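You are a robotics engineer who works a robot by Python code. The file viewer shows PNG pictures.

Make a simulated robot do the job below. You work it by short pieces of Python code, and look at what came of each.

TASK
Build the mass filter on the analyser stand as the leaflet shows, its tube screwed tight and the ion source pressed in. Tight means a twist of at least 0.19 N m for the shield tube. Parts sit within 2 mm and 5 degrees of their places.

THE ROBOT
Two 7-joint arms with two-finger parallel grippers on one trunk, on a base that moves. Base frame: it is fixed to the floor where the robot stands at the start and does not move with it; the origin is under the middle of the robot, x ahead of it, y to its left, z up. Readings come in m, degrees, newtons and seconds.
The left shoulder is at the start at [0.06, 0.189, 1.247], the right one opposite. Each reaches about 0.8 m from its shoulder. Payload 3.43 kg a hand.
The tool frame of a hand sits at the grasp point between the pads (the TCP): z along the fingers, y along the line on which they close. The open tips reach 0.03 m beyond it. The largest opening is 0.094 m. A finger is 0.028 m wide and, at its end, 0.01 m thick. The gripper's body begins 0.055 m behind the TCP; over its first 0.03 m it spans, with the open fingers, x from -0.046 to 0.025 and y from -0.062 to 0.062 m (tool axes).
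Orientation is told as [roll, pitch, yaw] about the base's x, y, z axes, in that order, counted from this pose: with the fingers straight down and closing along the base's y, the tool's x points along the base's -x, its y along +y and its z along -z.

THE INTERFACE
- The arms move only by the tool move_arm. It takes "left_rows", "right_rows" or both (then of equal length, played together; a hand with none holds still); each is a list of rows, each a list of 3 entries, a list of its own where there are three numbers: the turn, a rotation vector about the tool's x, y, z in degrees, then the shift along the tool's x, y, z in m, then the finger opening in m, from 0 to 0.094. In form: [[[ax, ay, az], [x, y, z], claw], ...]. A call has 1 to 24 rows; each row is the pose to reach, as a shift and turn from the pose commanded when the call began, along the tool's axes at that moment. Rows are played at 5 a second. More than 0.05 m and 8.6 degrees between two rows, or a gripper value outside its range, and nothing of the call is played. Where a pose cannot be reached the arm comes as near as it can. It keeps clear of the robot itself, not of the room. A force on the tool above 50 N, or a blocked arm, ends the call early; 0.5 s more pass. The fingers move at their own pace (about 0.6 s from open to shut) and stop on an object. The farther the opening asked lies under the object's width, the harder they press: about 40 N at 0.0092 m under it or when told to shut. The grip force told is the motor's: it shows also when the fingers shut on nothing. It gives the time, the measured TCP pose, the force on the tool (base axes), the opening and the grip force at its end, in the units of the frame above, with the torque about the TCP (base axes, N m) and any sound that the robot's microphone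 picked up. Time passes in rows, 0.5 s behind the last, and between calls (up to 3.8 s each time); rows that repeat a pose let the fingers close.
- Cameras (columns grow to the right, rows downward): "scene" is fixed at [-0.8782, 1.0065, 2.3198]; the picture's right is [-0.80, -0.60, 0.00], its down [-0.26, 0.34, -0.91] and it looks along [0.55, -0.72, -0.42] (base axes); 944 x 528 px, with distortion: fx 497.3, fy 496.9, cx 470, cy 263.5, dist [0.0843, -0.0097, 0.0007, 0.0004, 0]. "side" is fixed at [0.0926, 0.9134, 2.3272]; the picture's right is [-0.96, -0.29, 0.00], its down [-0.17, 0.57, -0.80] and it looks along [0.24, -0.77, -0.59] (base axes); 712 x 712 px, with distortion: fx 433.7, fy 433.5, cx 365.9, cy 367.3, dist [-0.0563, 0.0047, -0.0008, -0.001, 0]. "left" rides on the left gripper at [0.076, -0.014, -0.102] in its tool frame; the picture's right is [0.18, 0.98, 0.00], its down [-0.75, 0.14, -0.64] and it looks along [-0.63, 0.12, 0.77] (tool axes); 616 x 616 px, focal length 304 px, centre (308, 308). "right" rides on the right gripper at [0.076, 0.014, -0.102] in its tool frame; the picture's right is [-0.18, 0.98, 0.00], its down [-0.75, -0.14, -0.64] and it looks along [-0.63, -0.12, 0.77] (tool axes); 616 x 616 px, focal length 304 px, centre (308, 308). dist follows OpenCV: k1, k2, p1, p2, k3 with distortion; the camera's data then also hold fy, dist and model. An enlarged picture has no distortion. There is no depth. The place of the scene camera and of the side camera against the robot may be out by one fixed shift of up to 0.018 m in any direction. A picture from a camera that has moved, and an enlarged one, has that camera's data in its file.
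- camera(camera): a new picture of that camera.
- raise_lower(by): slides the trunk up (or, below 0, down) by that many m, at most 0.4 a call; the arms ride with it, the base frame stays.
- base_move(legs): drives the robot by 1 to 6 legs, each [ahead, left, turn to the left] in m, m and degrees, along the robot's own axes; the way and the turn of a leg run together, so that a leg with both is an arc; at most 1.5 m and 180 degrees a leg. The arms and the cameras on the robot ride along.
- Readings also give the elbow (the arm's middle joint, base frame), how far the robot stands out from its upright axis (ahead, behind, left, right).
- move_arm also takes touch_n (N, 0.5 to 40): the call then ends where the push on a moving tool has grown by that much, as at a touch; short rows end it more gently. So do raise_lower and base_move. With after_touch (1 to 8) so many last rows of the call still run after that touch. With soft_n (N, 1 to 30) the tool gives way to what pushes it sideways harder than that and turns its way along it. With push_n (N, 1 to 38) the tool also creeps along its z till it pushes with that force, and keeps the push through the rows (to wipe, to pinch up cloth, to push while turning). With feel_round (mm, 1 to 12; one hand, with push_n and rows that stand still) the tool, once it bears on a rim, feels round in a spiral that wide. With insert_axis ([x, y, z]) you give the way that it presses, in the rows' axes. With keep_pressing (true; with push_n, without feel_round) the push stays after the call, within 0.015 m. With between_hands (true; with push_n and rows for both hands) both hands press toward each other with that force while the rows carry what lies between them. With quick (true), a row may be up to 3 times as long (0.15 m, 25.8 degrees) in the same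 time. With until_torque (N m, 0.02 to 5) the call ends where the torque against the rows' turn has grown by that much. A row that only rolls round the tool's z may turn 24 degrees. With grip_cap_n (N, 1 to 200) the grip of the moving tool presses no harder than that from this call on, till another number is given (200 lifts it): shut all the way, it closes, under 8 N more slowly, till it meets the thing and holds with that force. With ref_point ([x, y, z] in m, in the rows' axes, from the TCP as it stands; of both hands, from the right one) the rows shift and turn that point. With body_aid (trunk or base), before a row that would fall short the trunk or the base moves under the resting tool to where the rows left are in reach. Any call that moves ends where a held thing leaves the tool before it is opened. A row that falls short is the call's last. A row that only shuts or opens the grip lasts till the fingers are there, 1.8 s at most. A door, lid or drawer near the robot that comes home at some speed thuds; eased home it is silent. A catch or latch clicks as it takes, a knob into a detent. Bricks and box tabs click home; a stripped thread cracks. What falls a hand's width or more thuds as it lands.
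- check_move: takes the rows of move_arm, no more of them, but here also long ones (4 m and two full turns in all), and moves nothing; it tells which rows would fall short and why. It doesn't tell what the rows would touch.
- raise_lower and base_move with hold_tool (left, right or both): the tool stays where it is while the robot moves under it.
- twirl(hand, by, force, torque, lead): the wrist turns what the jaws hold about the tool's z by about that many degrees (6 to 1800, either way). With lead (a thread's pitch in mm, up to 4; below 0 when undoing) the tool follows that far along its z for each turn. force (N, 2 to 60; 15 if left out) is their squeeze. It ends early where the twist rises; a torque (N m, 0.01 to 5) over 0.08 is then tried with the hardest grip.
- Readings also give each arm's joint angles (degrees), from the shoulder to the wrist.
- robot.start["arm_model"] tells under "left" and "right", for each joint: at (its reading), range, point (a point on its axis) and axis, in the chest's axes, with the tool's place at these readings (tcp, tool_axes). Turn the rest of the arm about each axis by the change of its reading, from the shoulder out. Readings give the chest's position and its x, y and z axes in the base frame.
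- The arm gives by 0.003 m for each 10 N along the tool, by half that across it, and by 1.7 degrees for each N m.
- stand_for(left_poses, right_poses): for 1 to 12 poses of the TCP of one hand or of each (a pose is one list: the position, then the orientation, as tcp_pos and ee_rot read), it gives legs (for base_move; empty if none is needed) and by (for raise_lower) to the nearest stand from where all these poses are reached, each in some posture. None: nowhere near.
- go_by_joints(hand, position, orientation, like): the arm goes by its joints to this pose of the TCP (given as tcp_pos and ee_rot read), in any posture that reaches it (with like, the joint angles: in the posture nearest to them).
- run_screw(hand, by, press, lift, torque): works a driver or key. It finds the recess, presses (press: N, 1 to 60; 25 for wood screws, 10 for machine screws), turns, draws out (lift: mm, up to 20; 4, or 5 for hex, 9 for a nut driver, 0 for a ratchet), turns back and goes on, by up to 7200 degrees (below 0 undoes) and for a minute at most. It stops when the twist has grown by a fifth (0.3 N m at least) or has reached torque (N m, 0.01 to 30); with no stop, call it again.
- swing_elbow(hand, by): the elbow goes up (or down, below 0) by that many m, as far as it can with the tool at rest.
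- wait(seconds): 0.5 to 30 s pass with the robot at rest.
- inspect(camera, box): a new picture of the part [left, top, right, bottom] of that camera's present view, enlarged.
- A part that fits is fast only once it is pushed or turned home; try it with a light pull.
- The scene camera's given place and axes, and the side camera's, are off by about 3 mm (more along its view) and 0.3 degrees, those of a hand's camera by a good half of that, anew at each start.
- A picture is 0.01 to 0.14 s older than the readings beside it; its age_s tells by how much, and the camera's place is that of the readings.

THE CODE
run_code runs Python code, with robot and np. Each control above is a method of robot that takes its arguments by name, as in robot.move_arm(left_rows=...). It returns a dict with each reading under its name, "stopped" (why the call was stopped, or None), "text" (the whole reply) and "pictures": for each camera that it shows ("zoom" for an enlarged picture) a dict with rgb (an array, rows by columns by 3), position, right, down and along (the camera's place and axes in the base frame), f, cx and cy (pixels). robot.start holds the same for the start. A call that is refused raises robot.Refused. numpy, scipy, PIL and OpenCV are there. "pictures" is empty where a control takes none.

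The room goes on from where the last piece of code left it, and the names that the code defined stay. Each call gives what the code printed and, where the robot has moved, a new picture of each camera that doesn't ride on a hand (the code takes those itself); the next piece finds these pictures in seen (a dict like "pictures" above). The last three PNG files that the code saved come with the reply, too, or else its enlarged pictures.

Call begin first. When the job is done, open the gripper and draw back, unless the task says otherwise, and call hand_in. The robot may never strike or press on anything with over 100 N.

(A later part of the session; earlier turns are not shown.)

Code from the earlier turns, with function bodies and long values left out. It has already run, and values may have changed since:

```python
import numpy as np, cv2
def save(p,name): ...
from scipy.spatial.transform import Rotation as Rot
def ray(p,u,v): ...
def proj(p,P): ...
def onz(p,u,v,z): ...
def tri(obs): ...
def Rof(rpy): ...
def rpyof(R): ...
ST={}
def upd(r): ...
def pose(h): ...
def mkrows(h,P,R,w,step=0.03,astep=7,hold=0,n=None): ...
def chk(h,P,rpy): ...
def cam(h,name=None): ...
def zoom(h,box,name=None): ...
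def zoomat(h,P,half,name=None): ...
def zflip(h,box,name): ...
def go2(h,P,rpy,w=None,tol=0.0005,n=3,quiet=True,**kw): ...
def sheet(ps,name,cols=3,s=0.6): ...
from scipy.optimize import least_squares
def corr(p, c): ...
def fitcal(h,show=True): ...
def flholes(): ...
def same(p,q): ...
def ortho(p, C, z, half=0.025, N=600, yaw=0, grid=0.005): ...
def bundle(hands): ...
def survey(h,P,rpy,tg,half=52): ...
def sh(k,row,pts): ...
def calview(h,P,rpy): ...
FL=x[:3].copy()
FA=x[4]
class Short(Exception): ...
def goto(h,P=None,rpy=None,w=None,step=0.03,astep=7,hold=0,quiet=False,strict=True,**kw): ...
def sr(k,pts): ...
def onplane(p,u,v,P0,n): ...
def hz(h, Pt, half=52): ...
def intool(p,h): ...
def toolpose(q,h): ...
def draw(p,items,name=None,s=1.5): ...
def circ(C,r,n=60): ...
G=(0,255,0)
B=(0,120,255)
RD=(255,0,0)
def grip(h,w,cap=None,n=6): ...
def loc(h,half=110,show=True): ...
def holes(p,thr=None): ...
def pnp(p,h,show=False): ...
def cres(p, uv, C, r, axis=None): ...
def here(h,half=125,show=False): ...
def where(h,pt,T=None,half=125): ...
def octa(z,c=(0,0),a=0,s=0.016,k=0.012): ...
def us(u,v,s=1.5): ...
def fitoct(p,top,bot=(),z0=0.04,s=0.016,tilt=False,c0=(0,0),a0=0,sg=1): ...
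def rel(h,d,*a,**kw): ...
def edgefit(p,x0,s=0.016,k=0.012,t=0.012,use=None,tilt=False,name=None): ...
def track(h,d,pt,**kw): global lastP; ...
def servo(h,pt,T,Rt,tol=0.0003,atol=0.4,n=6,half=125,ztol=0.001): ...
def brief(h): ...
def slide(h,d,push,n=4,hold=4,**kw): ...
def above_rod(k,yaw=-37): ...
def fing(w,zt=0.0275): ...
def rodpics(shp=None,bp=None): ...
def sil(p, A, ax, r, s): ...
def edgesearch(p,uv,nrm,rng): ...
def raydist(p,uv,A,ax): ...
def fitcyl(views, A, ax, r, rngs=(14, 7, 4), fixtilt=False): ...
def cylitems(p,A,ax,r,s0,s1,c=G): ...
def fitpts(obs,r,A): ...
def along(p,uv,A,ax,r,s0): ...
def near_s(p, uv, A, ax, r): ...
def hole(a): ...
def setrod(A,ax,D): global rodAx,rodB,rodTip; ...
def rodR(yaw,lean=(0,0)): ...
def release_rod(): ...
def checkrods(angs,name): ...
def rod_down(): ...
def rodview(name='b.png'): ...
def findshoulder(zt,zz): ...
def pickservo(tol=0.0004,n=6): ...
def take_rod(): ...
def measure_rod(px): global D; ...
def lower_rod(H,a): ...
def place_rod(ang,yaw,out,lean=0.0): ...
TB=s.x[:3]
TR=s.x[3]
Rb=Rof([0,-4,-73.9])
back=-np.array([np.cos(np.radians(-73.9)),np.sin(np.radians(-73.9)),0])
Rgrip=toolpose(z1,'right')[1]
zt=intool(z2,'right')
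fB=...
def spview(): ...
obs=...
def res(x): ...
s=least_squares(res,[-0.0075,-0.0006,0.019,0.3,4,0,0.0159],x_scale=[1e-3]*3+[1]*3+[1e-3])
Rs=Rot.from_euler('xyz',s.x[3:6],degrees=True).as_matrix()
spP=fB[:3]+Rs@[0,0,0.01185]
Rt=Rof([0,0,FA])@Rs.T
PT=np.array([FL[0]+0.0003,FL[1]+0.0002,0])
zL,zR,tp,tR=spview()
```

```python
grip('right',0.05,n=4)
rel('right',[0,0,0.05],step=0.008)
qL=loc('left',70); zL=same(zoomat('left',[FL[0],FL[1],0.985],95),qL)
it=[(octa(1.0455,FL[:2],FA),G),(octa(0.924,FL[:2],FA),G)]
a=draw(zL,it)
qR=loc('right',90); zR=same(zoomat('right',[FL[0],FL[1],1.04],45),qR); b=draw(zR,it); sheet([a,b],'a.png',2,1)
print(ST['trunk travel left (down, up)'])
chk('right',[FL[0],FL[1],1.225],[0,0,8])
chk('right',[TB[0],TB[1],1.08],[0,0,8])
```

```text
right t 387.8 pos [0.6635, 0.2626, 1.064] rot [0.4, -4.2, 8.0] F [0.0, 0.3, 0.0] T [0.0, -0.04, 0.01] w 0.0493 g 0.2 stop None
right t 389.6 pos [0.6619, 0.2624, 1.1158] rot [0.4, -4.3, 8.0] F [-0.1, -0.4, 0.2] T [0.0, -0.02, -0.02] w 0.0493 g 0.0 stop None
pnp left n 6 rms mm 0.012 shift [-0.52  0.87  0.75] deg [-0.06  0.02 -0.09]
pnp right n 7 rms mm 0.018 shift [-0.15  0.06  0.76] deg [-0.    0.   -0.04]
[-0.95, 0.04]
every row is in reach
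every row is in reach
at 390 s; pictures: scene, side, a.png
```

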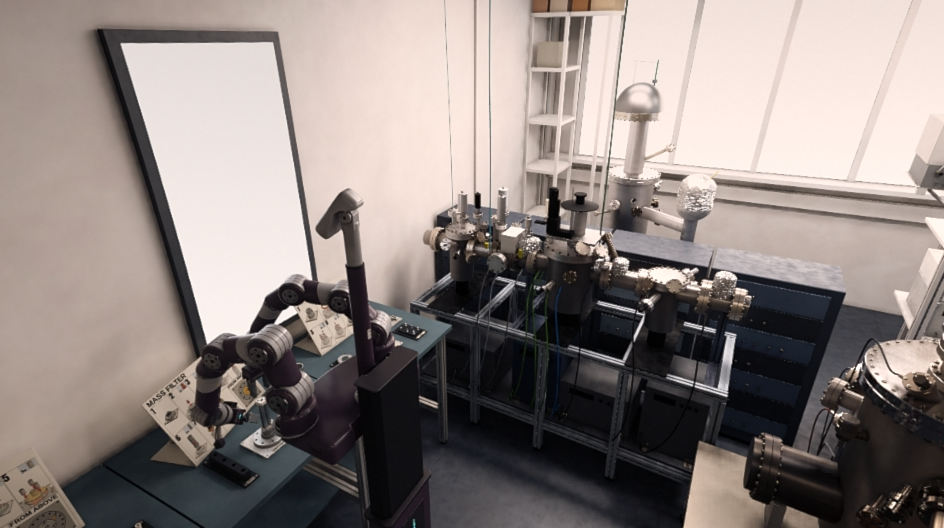

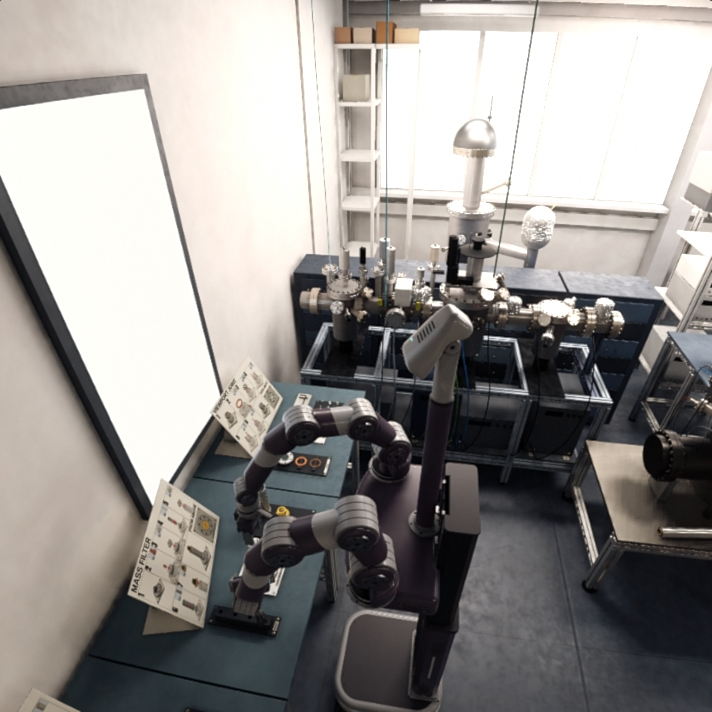

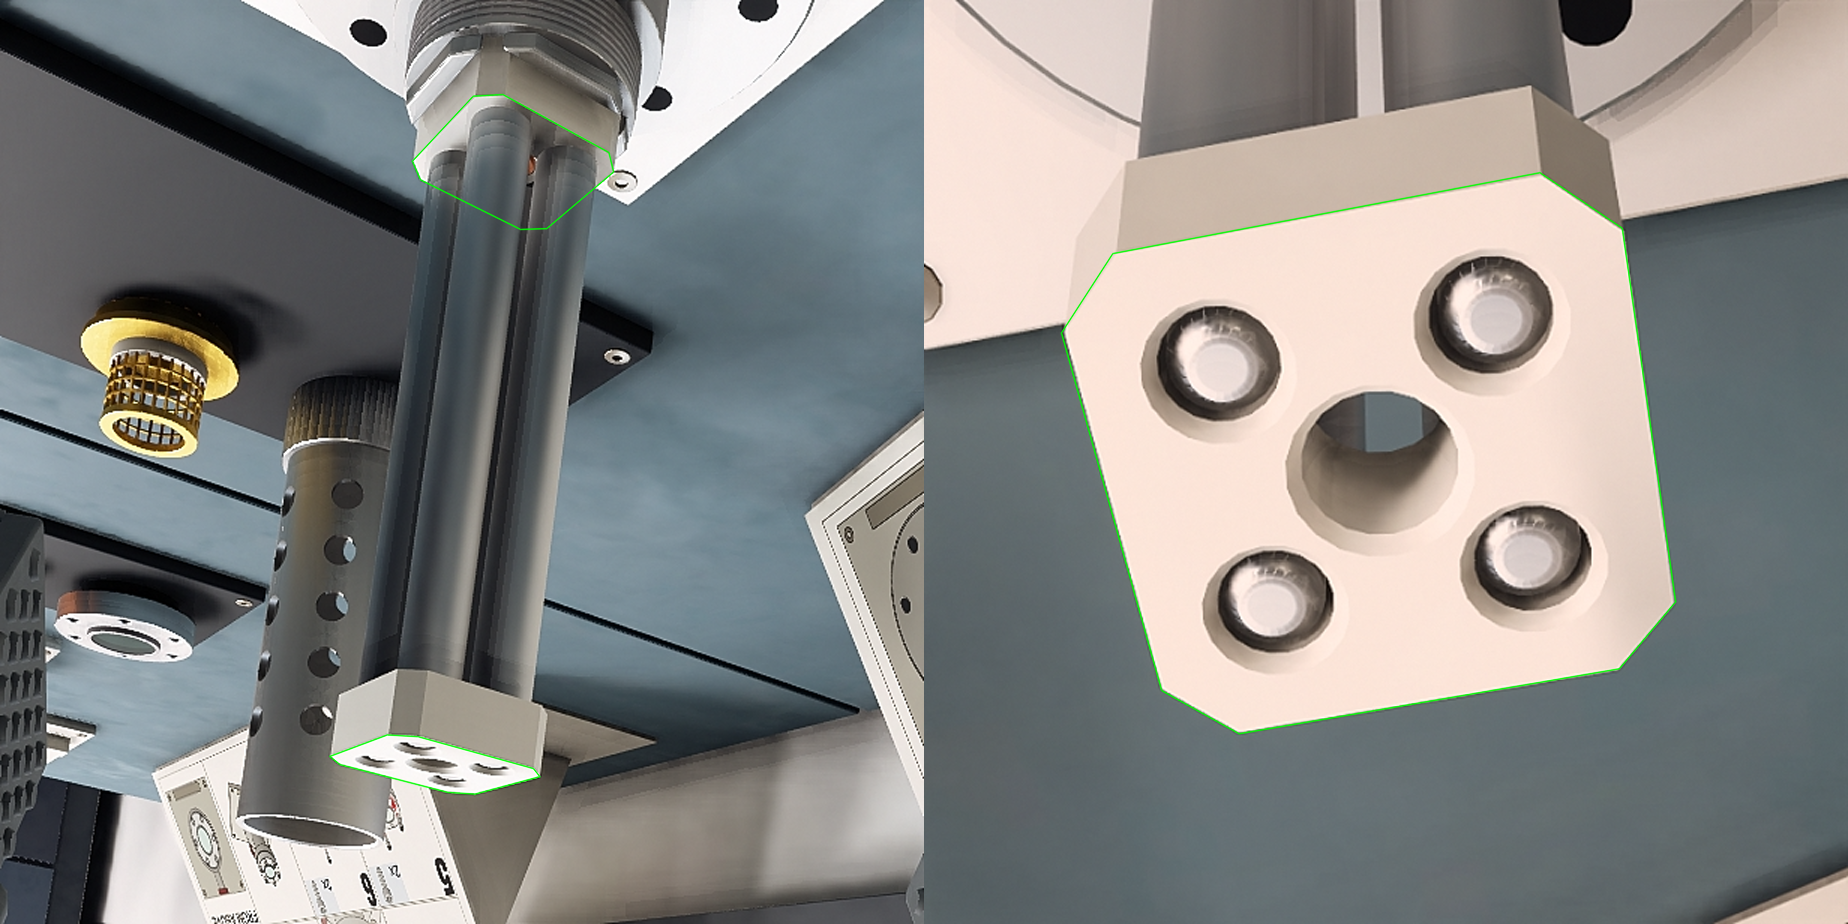

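```python
zL=same(zoomat('left',[FL[0],FL[1],0.905],32),qL)
n=qL['position']-FL; n[2]=0; n/=np.linalg.norm(n); a0=np.arctan2(n[1],n[0])
zs=np.linspace(0.918,0.894,600); an=a0+np.linspace(-1.2,1.2,900)
Pm=np.stack([FL[0]+0.023*np.cos(an)[None]+0*zs[:,None],FL[1]+0.023*np.sin(an)[None]+0*zs[:,None],zs[:,None]+0*an[None]],-1)
uv=proj(zL,Pm.reshape(-1,3)).reshape(600,900,2).astype(np.float32); im=cv2.remap(zL['rgb'],uv[...,0],uv[...,1],cv2.INTER_CUBIC)
for zq in np.arange(0.896,0.918,0.002):
    i=int((0.918-zq)/0.024*599); cv2.line(im,(430,i),(470,i),(255,0,0),1); cv2.putText(im,'%.3f'%zq,(475,i+4),0,0.45,(255,0,0),1)
save(im,'a.png')
upd(robot.raise_lower(by=0.03))
goto('right',[TB[0],TB[1],1.12],[0,0,8],w=0.075,quiet=True)
goto('right',[TB[0],TB[1],1.055],[0,0,8],step=0.012,hold=1)
z=hz('right',[0,0,0.04],80); zt=intool(z,'right'); zz=toolpose(z,'right')[0][2]-TB[2]
draw(zt,[(circ([0,-0.0006,zz],TR),G)],'b.png',s=1)
```

```text
right t 395.1 pos [0.7786, 0.043, 1.0539] rot [0.2, -0.1, 7.9] F [0.0, 0.3, 0.7] T [0.02, -0.02, 0.02] w 0.0744 g 0.0 stop None
at 395 s; pictures: scene, side, a.png, b.png
```

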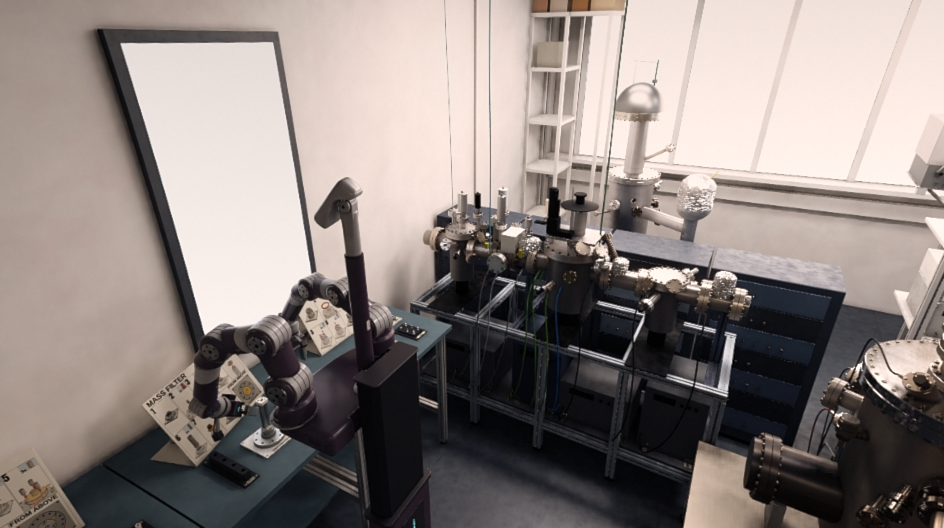

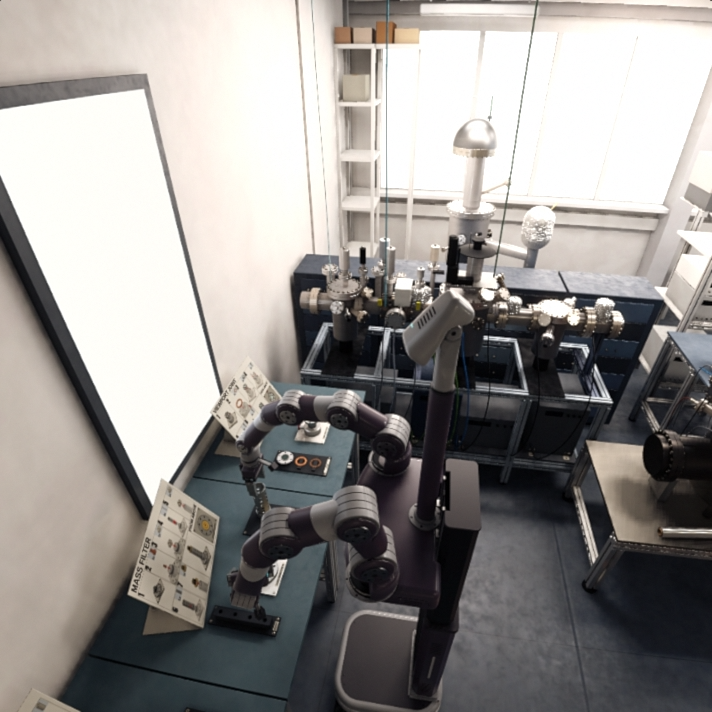

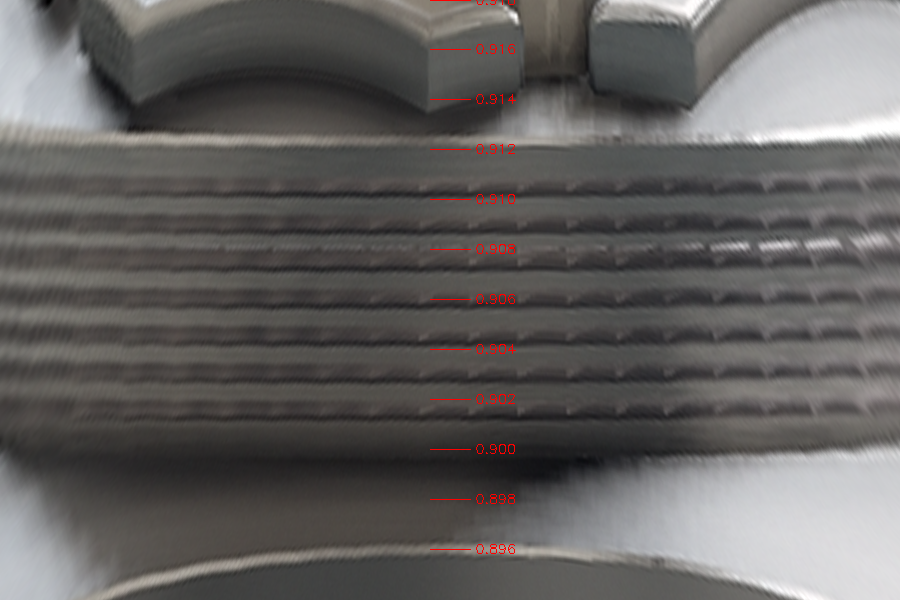

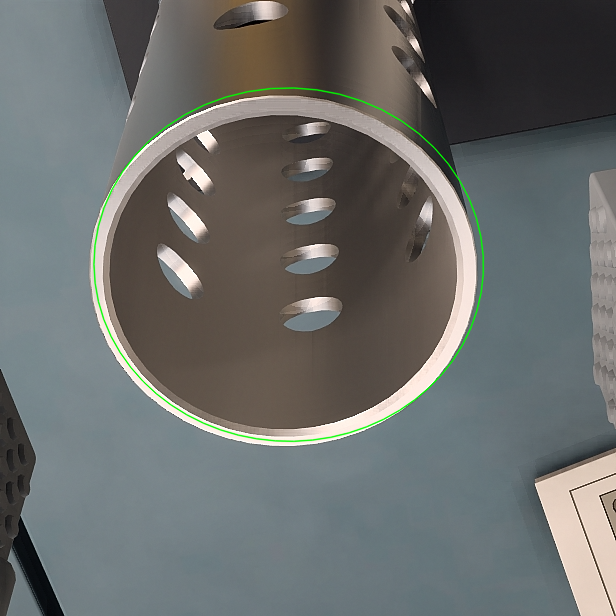

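```python
def fitring(p,C,r,angs,rngs=(16,8,4),fitz=False,fitr=False,show=True):
    C=np.array(C,float); u=np.stack([np.cos(angs),np.sin(angs),0*angs],1)
    for rng in rngs:
        U=proj(p,C+r*u); U2=proj(p,C+r*np.stack([np.cos(angs+0.01),np.sin(angs+0.01),0*angs],1)); obs=[]
        for uv,uv2 in zip(U,U2):
            t=(uv2-uv)/np.linalg.norm(uv2-uv); e=edgesearch(p,uv,np.array([t[1],-t[0]]),rng)
            if e is not None: obs.append(e)
        def res(x):
            return np.r_[[(np.linalg.norm((onz(p,*e,x[2])-x[:3])[:2])-x[3])*1000 for e in obs],(x[2]-C[2])*(10 if fitz else 1e4),(x[3]-r)*(10 if fitr else 1e4)]
        s=least_squares(res,np.r_[C,r],x_scale=1e-3,loss='cauchy',f_scale=0.15); C=s.x[:3]; r=s.x[3]
    f=s.fun[:-2]
    if show: print('ring n',len(f),'inl',(np.abs(f)<0.15).sum(),'C',(C*1000).round(2),'r %.2f'%(r*1000))
    return C,r
angs=np.radians(np.arange(0,360,8.))
C,r_=fitring(zt,[-0.0008,-0.0012,zz],0.0257,angs,rngs=(6,4),fitr=True)
TO=np.array([-0.0004,-0.0006])
p,Rc=pose('right'); d=Rc@np.r_[C[:2]-TO,0]
rel('right',d+[0,0,-(zz+0.001)],step=0.005,touch_n=5)
z=hz('right',[0,0,0.0],85); zt=intool(z,'right'); zz=(toolpose(z,'right')[0][2]+pose('right')[0][2])/2-TB[2]; print(zz)
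draw(zt,[(circ([*TO,zz],r_),G)],'a.png')
```

```text
ring n 45 inl 43 C [-0.72 -1.5  39.33] r 25.80
right t 397.3 pos [0.7779, 0.0398, 1.0143] rot [0.2, -0.1, 7.9] F [0.7, -0.1, -0.3] T [-0.04, 0.02, 0.01] w 0.0744 g 0.0 stop None
-0.0005690107470139871
at 397 s; pictures: scene, side, a.png
```

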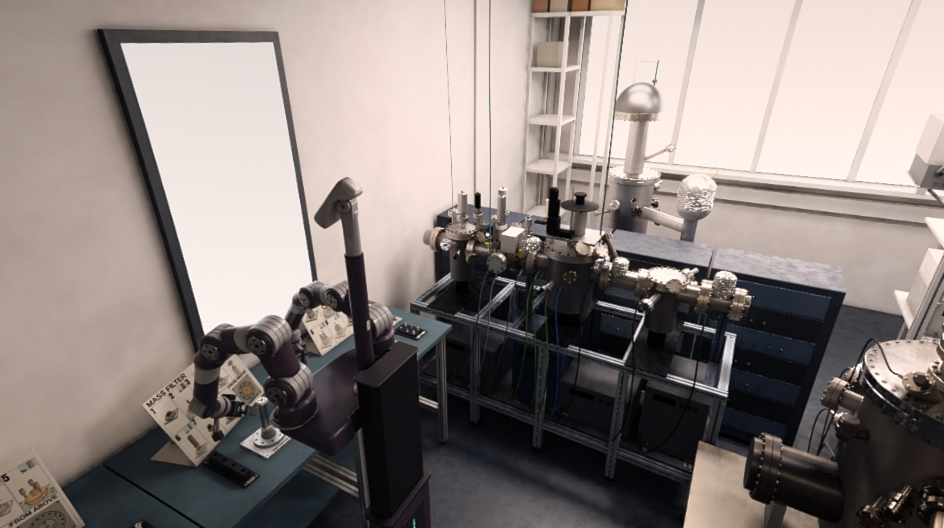

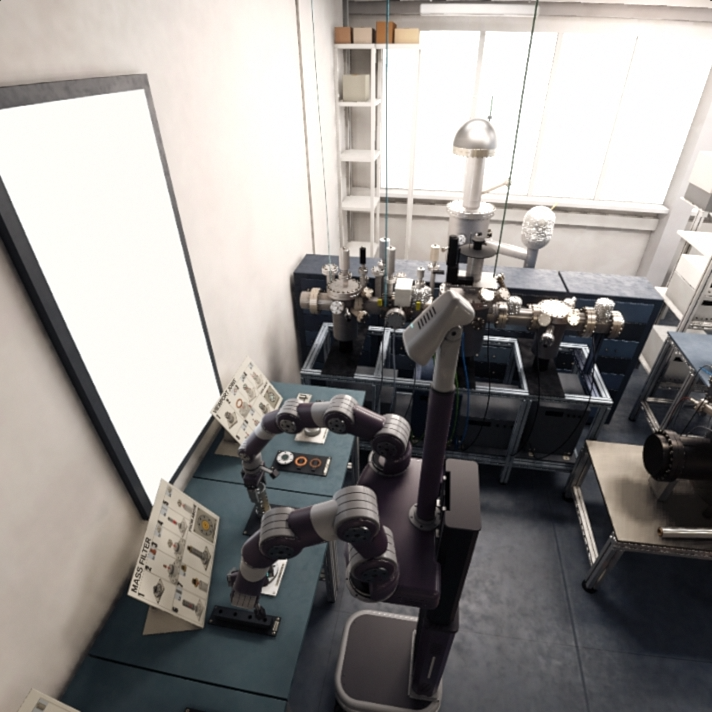

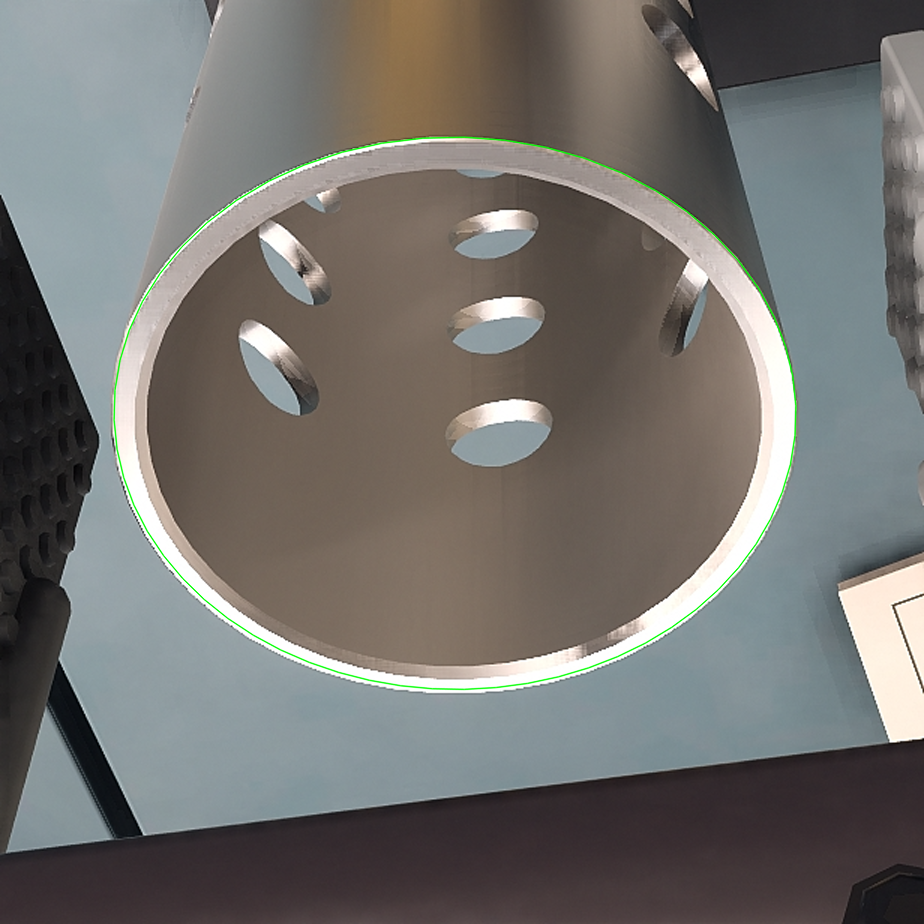

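```python
grip('right',0.0,35)
rel('right',[0,0,0.008],step=0.002,hold=2)
assert ST['right_width']>0.045
z=hz('right',[0,0,0.0],85); zt=intool(z,'right')
Ct,r_=fitring(zt,[*TO,zz],0.0259,np.radians(np.r_[np.arange(-60,61,6.),np.arange(140,221,6.)]),rngs=(8,4),fitz=True)
draw(zt,[(circ(Ct,r_),G)],'a.png',s=1)
goto('right',[0.765,0.05,1.09],[0,0,8],step=0.015,quiet=True)
goto('right',[0.69,0.13,1.18],[0,0,8],step=0.02,quiet=True)
goto('right',[0.675,0.18,1.225],[0,0,8],step=0.02); print(ST['right_joint angles'])
goto('right',[FL[0],FL[1],1.225],[0,0,8],step=0.015,hold=2); print(ST['right_joint angles'],ST['trunk travel left (down, up)'])
upd(robot.wait(seconds=0.5)); print(ST['right_mean force'])
cam('left','b.png'); cam('right','c.png')
```

```text
right t 399.3 pos [0.7778, 0.0399, 1.0143] rot [0.1, 0.0, 7.9] F [0.2, -0.4, 0.3] T [-0.01, -0.02, 0.01] w 0.052 g 32.2 stop None
right t 400.8 pos [0.7793, 0.0412, 1.0225] rot [0.1, 0.1, 7.9] F [-0.5, -0.4, -4.9] T [0.04, -0.03, 0.02] w 0.052 g 32.4 stop None
ring n 34 inl 34 C [-0.18 -0.69 -1.18] r 25.90
right t 406.1 pos [0.6736, 0.1806, 1.2254] rot [0.0, 0.1, 8.5] F [0.4, 0.1, -5.3] T [0.0, -0.04, 0.02] w 0.052 g 32.6 stop None
[-15.1, 25.5, 29.2, 84.5, 0.0, 40.8, 15.0]
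right t 408.0 pos [0.6738, 0.2606, 1.2244] rot [0.1, -0.2, 7.8] F [-0.2, -0.8, -4.9] T [-0.03, -0.01, 0.02] w 0.052 g 32.2 stop None
[-24.5, 32.7, 25.5, 76.0, 0.0, 45.6, 24.9] [-0.98, 0.01]
[0.01, -0.07, -5.45]
at 408 s; pictures: scene, side, a.png, b.png, c.png
```

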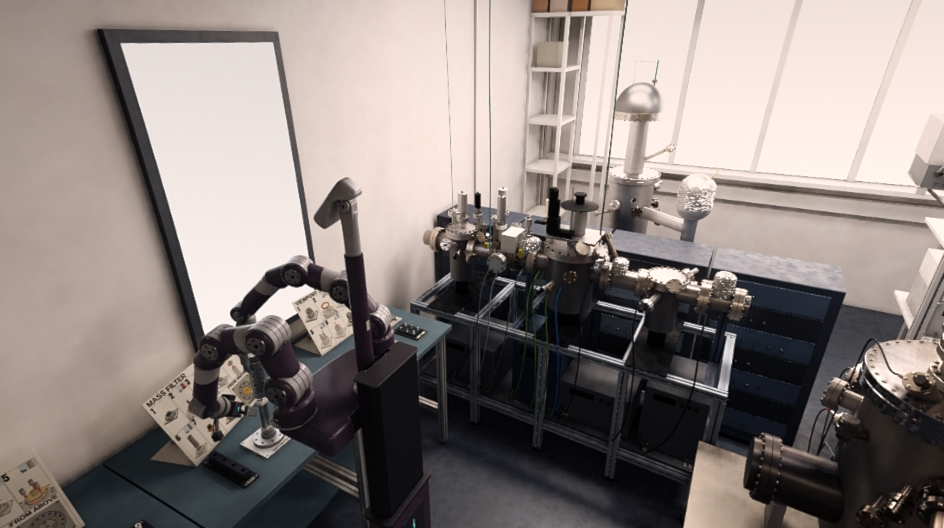

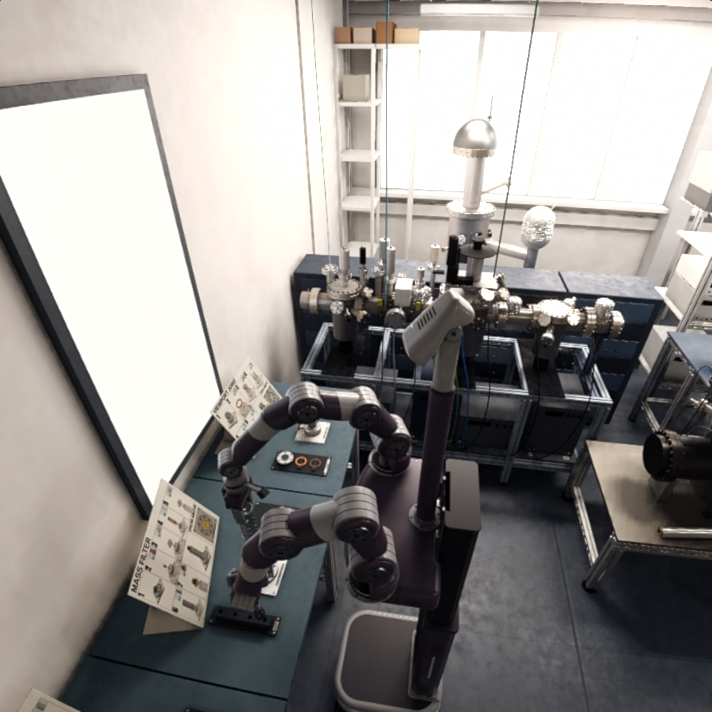

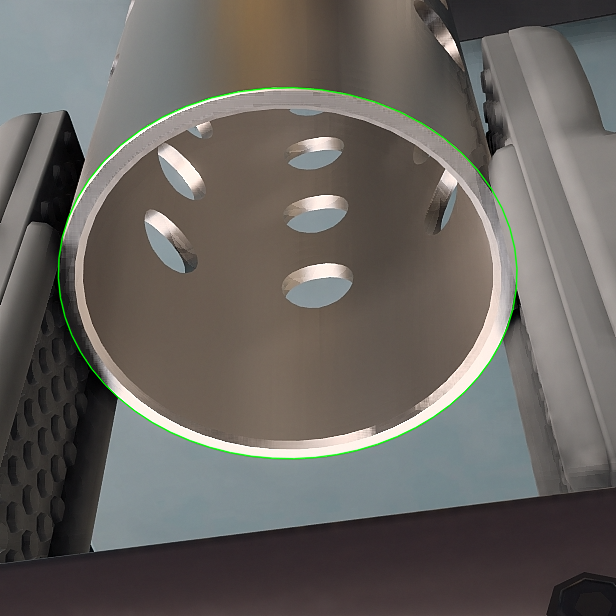

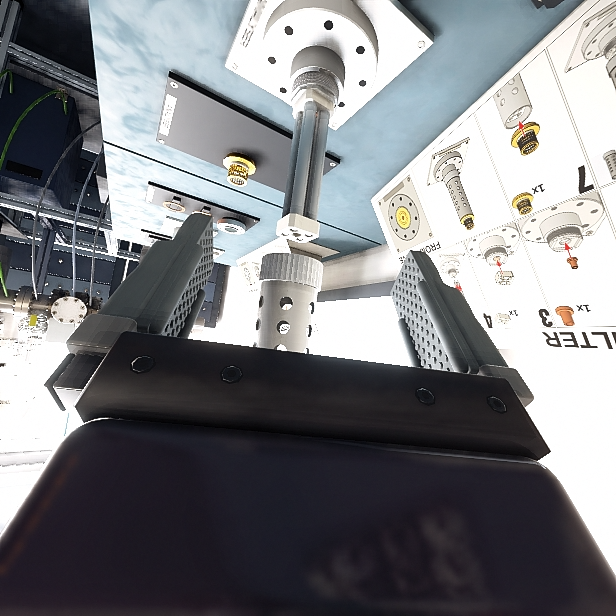

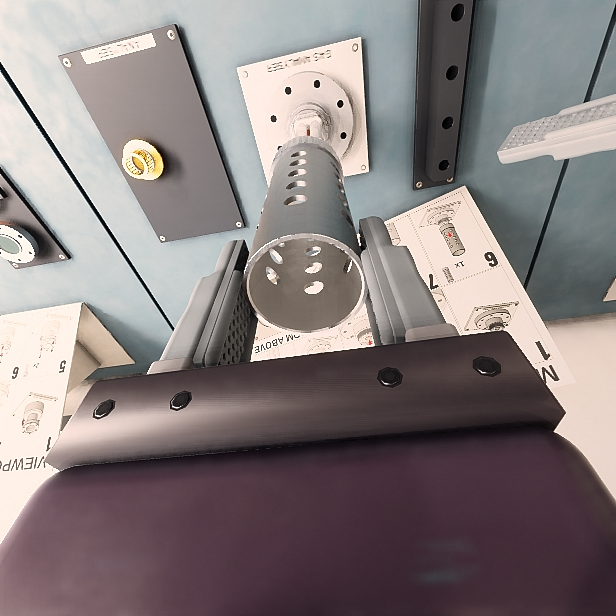

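```python
def tubeview(Bt):
    qL=loc('left',70); qR=loc('right',70); tp,tR=toolpose(qR,'right'); Bm=tp+tR@Bt
    zL=same(zoomat('left',Bm+[0,0,0.02],65),qL); zR=same(zoomat('right',Bm+[0,0,0.09],85),qR)
    return zL,zR,tp,tR,Bm
Bt=np.array([-0.0002,-0.0007,0.1548])
zL,zR,tp,tR,Bm=tubeview(Bt)
A,ax=fitcyl([(zL,np.linspace(0.024,0.08,24)),(zR,np.linspace(0.04,0.12,20))],Bm,-tR[:,2],0.0259,rngs=(8,5,3))
print('in tool',tR.T@(A-tp)*1000,tR.T@(A+ax*0.156-tp)*1000)
it=lambda p: cylitems(p,A,ax,0.0259,0.02,0.156)+cylitems(p,A,ax,0.028,0.0,0.02,B)
sheet([draw(zL,it(zL)),draw(zR,it(zR))],'a.png',2,1)
```

```text
pnp left n 6 rms mm 0.011 shift [-0.56  0.07  1.32] deg [-0.    0.06 -0.06]
pnp right n 5 rms mm 0.013 shift [ 0.57 -0.41  0.8 ] deg [-0.   -0.03  0.1 ]
cyl fit n 81 inl 63 med 0.030 A [0.6734 0.2595 1.0689] tilt deg [0.02 0.01]
in tool [ -0.3553  -0.8726 154.8204] [-0.7129 -0.6048 -1.1892]
at 408 s; pictures: a.png
```

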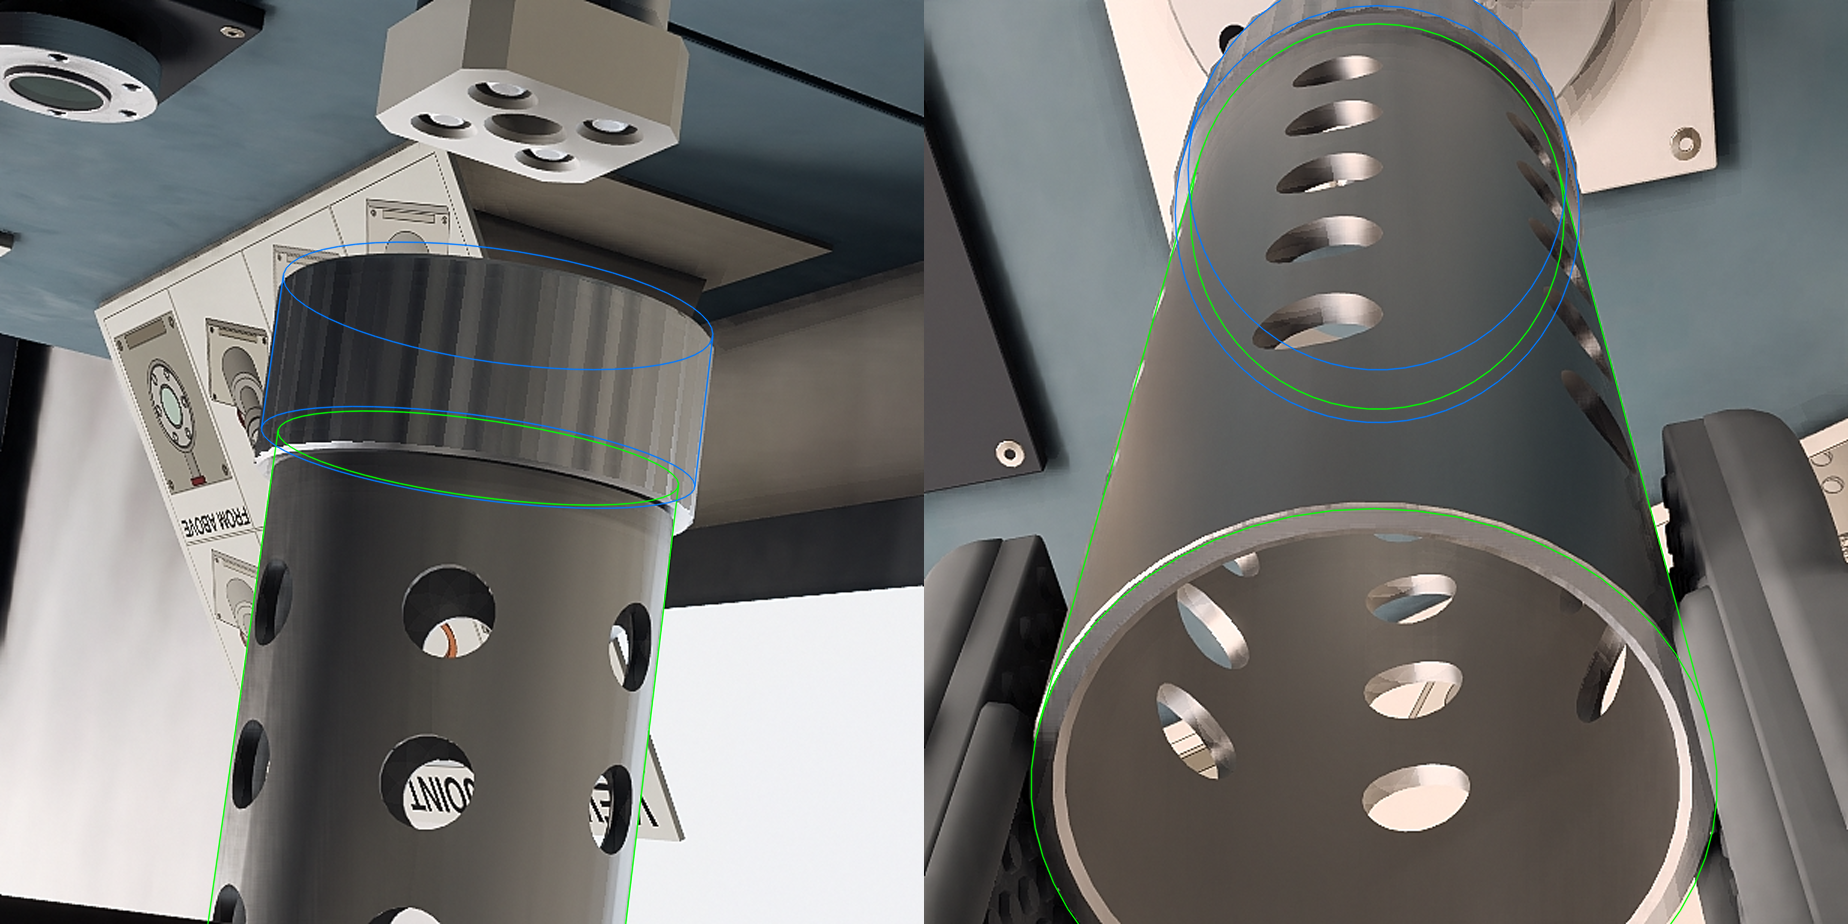

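```python
Bt=np.array([-0.0003,-0.0008,0.1535]); tax=np.array([0.0005,0.0012,-1.]); tax/=np.linalg.norm(tax)
Rt=Rof([0,0,8]); Rt=Rot.align_vectors([[0,0,1.]],[Rt@tax])[0].as_matrix()@Rt
servo('right',Bt,[FL[0],FL[1],1.052],Rt,tol=0.0007,half=70,atol=0.5)
for zq in [1.028,1.0,0.97,0.945,0.929]:
    tp,tR,q=here('right',75); P=tp+tR@Bt; d=np.array([FL[0],FL[1],zq])-P; print('off',(d*1000).round(2))
    r=rel('right',d,step=0.004,touch_n=3)
    if r['stopped']: break
P,tp,tR,q=where('right',Bt,half=80)
zL=same(zoomat('left',[FL[0],FL[1],0.92],45),loc('left',70)); draw(zL,[(circ(P,0.028),B)],'a.png'); save(q,'b.png')
```

```text
err mm [ -1.79   3.02 -18.28] deg [-0.03  0.14  0.15]
  err mm [ 0.69  0.47 -0.75] deg [-0.01  0.14  0.17]
  err mm [-0.11 -0.41 -0.19] deg [0.03 0.14 0.17]
off [ -0.15  -0.4  -24.2 ]
right t 412.0 pos [0.672, 0.2659, 1.1814] rot [0.1, -0.2, 7.8] F [0.3, -0.2, -4.3] T [0.0, -0.01, -0.01] w 0.052 g 32.3 stop None
off [ -0.39  -1.62 -27.04]
right t 413.9 pos [0.6714, 0.263, 1.1545] rot [0.1, -0.2, 7.8] F [0.2, -0.1, -5.5] T [0.0, -0.01, 0.03] w 0.052 g 32.8 stop None
off [  0.2    0.98 -30.38]
right t 415.9 pos [0.671, 0.2646, 1.126] rot [0.1, -0.2, 7.8] F [0.8, -0.4, -4.6] T [0.02, 0.04, 0.02] w 0.052 g 32.2 stop None
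off [  1.3   -0.31 -26.72]
right t 417.8 pos [0.6737, 0.2635, 1.0976] rot [0.1, -0.2, 7.8] F [-0.5, -0.2, -4.3] T [-0.01, -0.01, 0.0] w 0.052 g 32.1 stop None
off [ -1.32   0.02 -15.01]
right t 419.0 pos [0.6709, 0.2633, 1.0822] rot [0.1, -0.2, 7.8] F [0.6, -0.9, -5.9] T [-0.02, -0.02, 0.0] w 0.052 g 32.4 stop None
  point [0.6704 0.2629 0.929 ] off axis mm [-1.13  0.23] rpy [ 0.11 -0.04  7.84]
pnp left n 6 rms mm 0.010 shift [-0.79  0.03  1.4 ] deg [ 0.    0.08 -0.04]
at 419 s; pictures: scene, side, a.png, b.png
```

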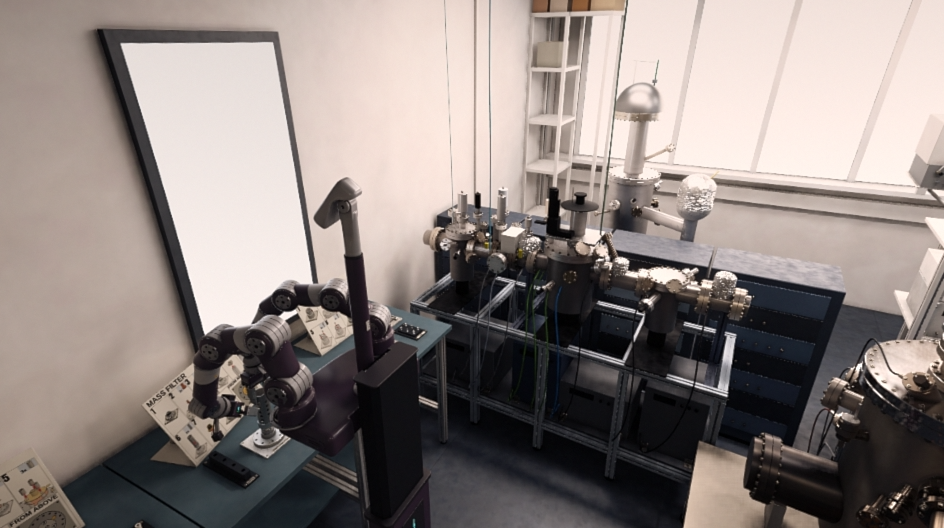

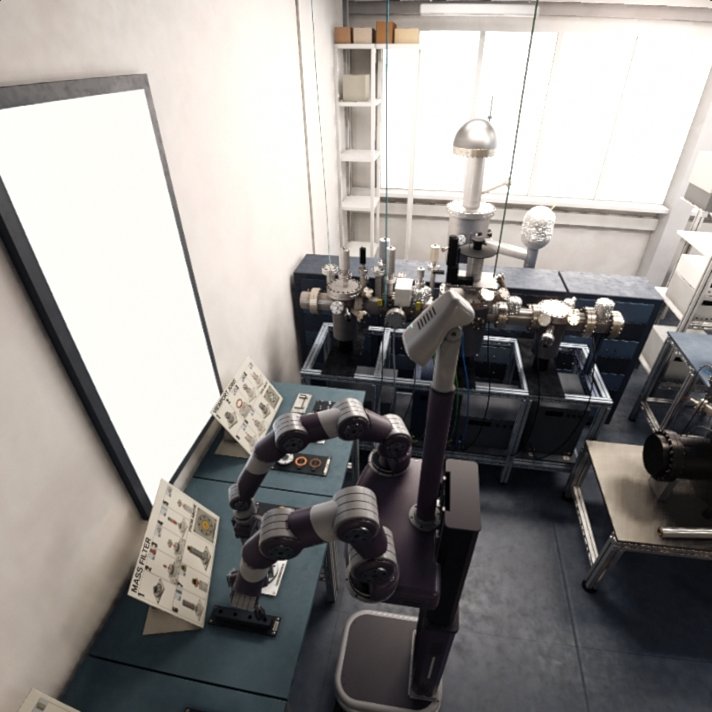

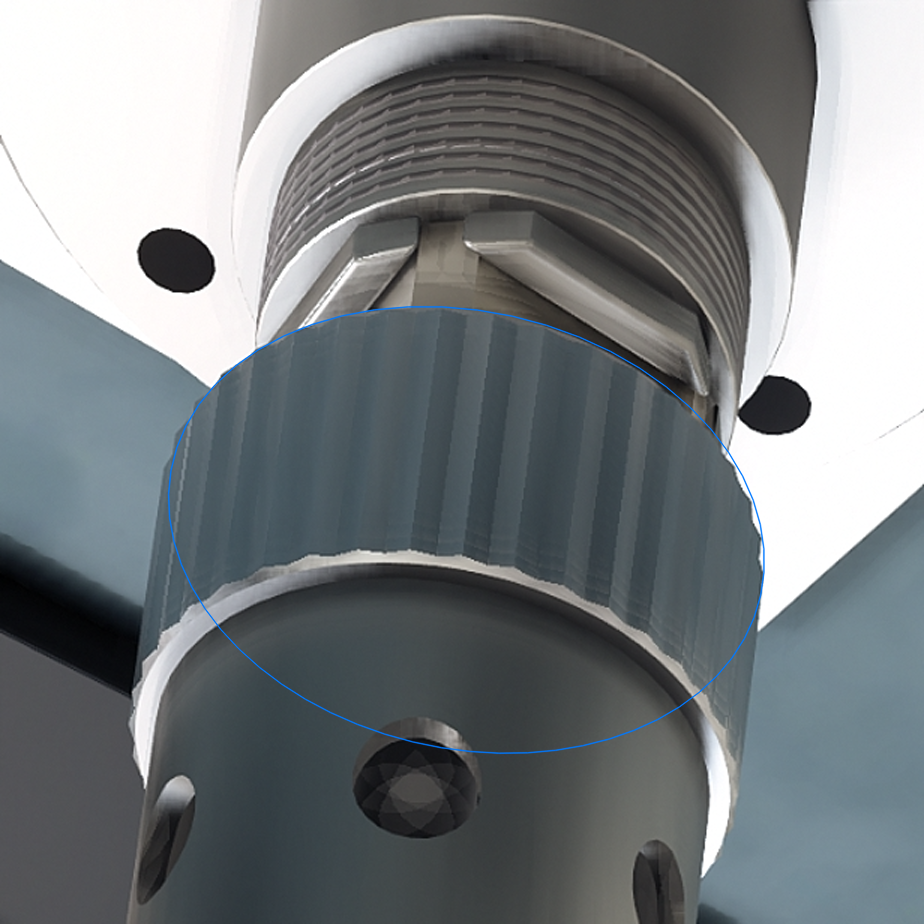

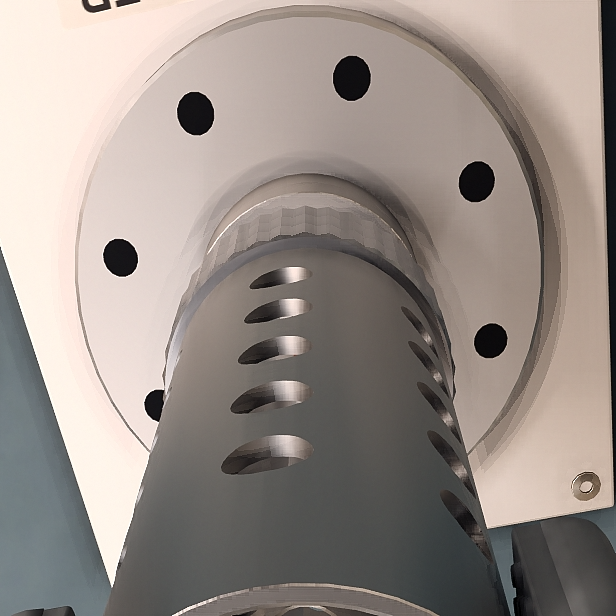

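```python
servo('right',Bt,[FL[0],FL[1],0.9185],Rt,tol=0.0004,half=80,atol=0.6,n=8)
r=rel('right',[0,0,-0.018],step=0.001,touch_n=5)
P,tp,tR,q=where('right',Bt,half=80)
upd(robot.wait(seconds=0.6)); print(ST['right_mean force'])
def mouth(name='a.png'):
    zL=same(zoomat('left',[FL[0],FL[1],0.915],45),loc('left',70,False)); draw(zL,[(circ(P,0.028),B),(circ([FL[0],FL[1],0.900],0.0268),G)],name); return zL
mouth()
```

```text
err mm [  1.13  -0.22 -10.46] deg [-0.05  0.07  0.16]
  err mm [-0.77 -0.31 -0.51] deg [0.03 0.13 0.17]
  err mm [-0.53  0.91  0.  ] deg [-0.05  0.13  0.15]
  err mm [ 0.27 -0.11 -0.63] deg [0.03 0.15 0.19]
right t 424.6 pos [0.6724, 0.2637, 1.0578] rot [0.1, -0.2, 7.8] F [1.8, 0.1, -6.1] T [-0.01, -0.01, -0.05] w 0.0519 g 31.6 stop stopped in row 16 (right hand): the force on the tool changed by as much as was asked; the commanded pose now lies on the row's line, as far along as the tool got
  point [0.6719 0.2625 0.9044] off axis mm [ 0.36 -0.14] rpy [ 0.04 -0.07  7.8 ]
[1.83, 0.69, -6.6]
at 425 s; pictures: scene, side, a.png
```

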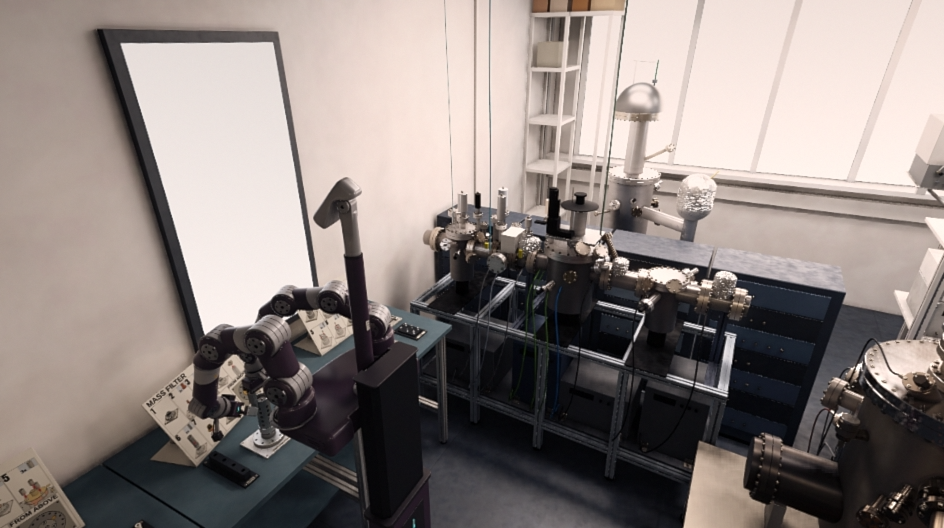

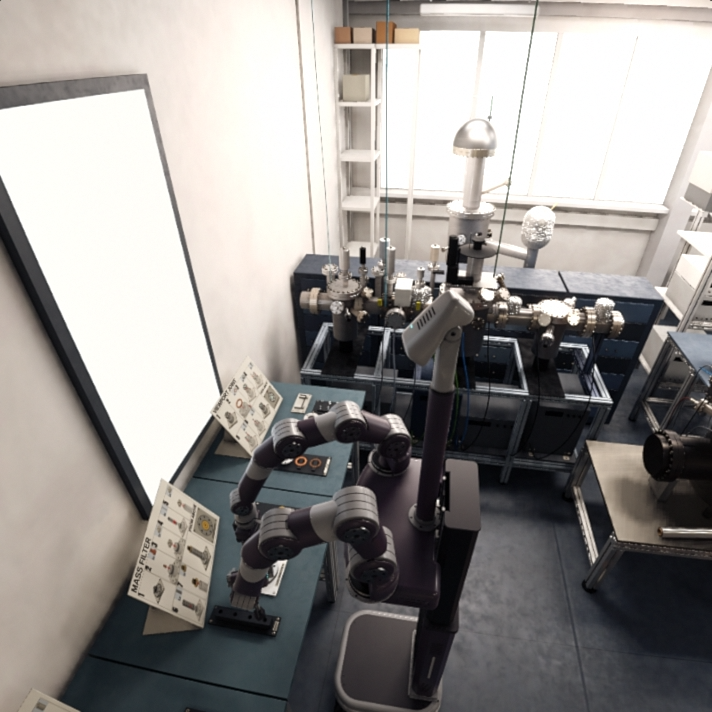

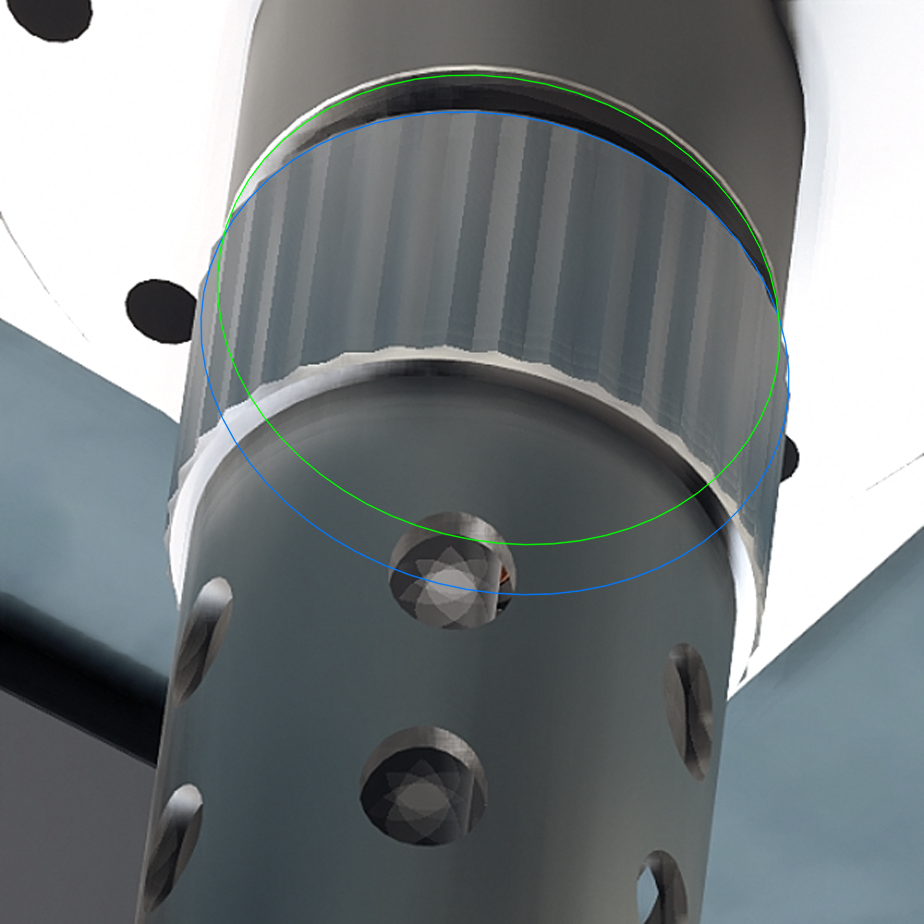

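```python
goto('left',[0.578,0.415,1.07],[0,-44,-58],hold=1)
def tubez(name=None):
    qL=loc('left',70,False); zL=same(zoomat('left',[FL[0],FL[1],0.915],45),qL)
    n=qL['position']-FL; a0=np.arctan2(n[1],n[0])
    zs=np.linspace(0.932,0.894,760); an=a0+np.linspace(-0.9,0.9,700)
    Pm=np.stack([FL[0]+0.0277*np.cos(an)[None]+0*zs[:,None],FL[1]+0.0277*np.sin(an)[None]+0*zs[:,None],zs[:,None]+0*an[None]],-1)
    uv=proj(zL,Pm.reshape(-1,3)).reshape(760,700,2).astype(np.float32); im=cv2.remap(zL['rgb'],uv[...,0],uv[...,1],cv2.INTER_CUBIC)
    for zq in np.arange(0.896,0.931,0.002):
        i=int(round((0.932-zq)/0.038*759)); cv2.line(im,(330,i),(370,i),(255,0,0),1); cv2.putText(im,'%.3f'%zq,(375,i+4),0,0.45,(255,0,0),1)
    if name: save(im,name)
    return im
im0=tubez()
r=upd(robot.twirl(hand='right',by=360,force=20,torque=0.25,lead=1.5)); brief('right'); print(ST['right_joint angles'])
im1=tubez(); sheet([im0,im1],'a.png',2,1); cam('left','b.png')
```

```text
left t 427.0 pos [0.5757, 0.415, 1.0726] rot [0.3, -44.0, -58.3] F [-0.6, 0.4, 0.3] T [0.0, 0.02, 0.01] w 0.0939 g 0.2 stop None
right t 451.6 pos [0.6714, 0.2634, 1.0585] rot [0.0, -0.1, 6.9] F [0.0, 0.0, -0.5] T [-0.03, 0.0, -0.01] w 0.0661 g 0.1 stop None
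    ['fingers rolled: 360.0', 'strokes: 4']
[-24.8, 54.8, 29.7, 65.3, -0.1, 29.9, 26.0]
at 452 s; pictures: scene, side, a.png, b.png
```

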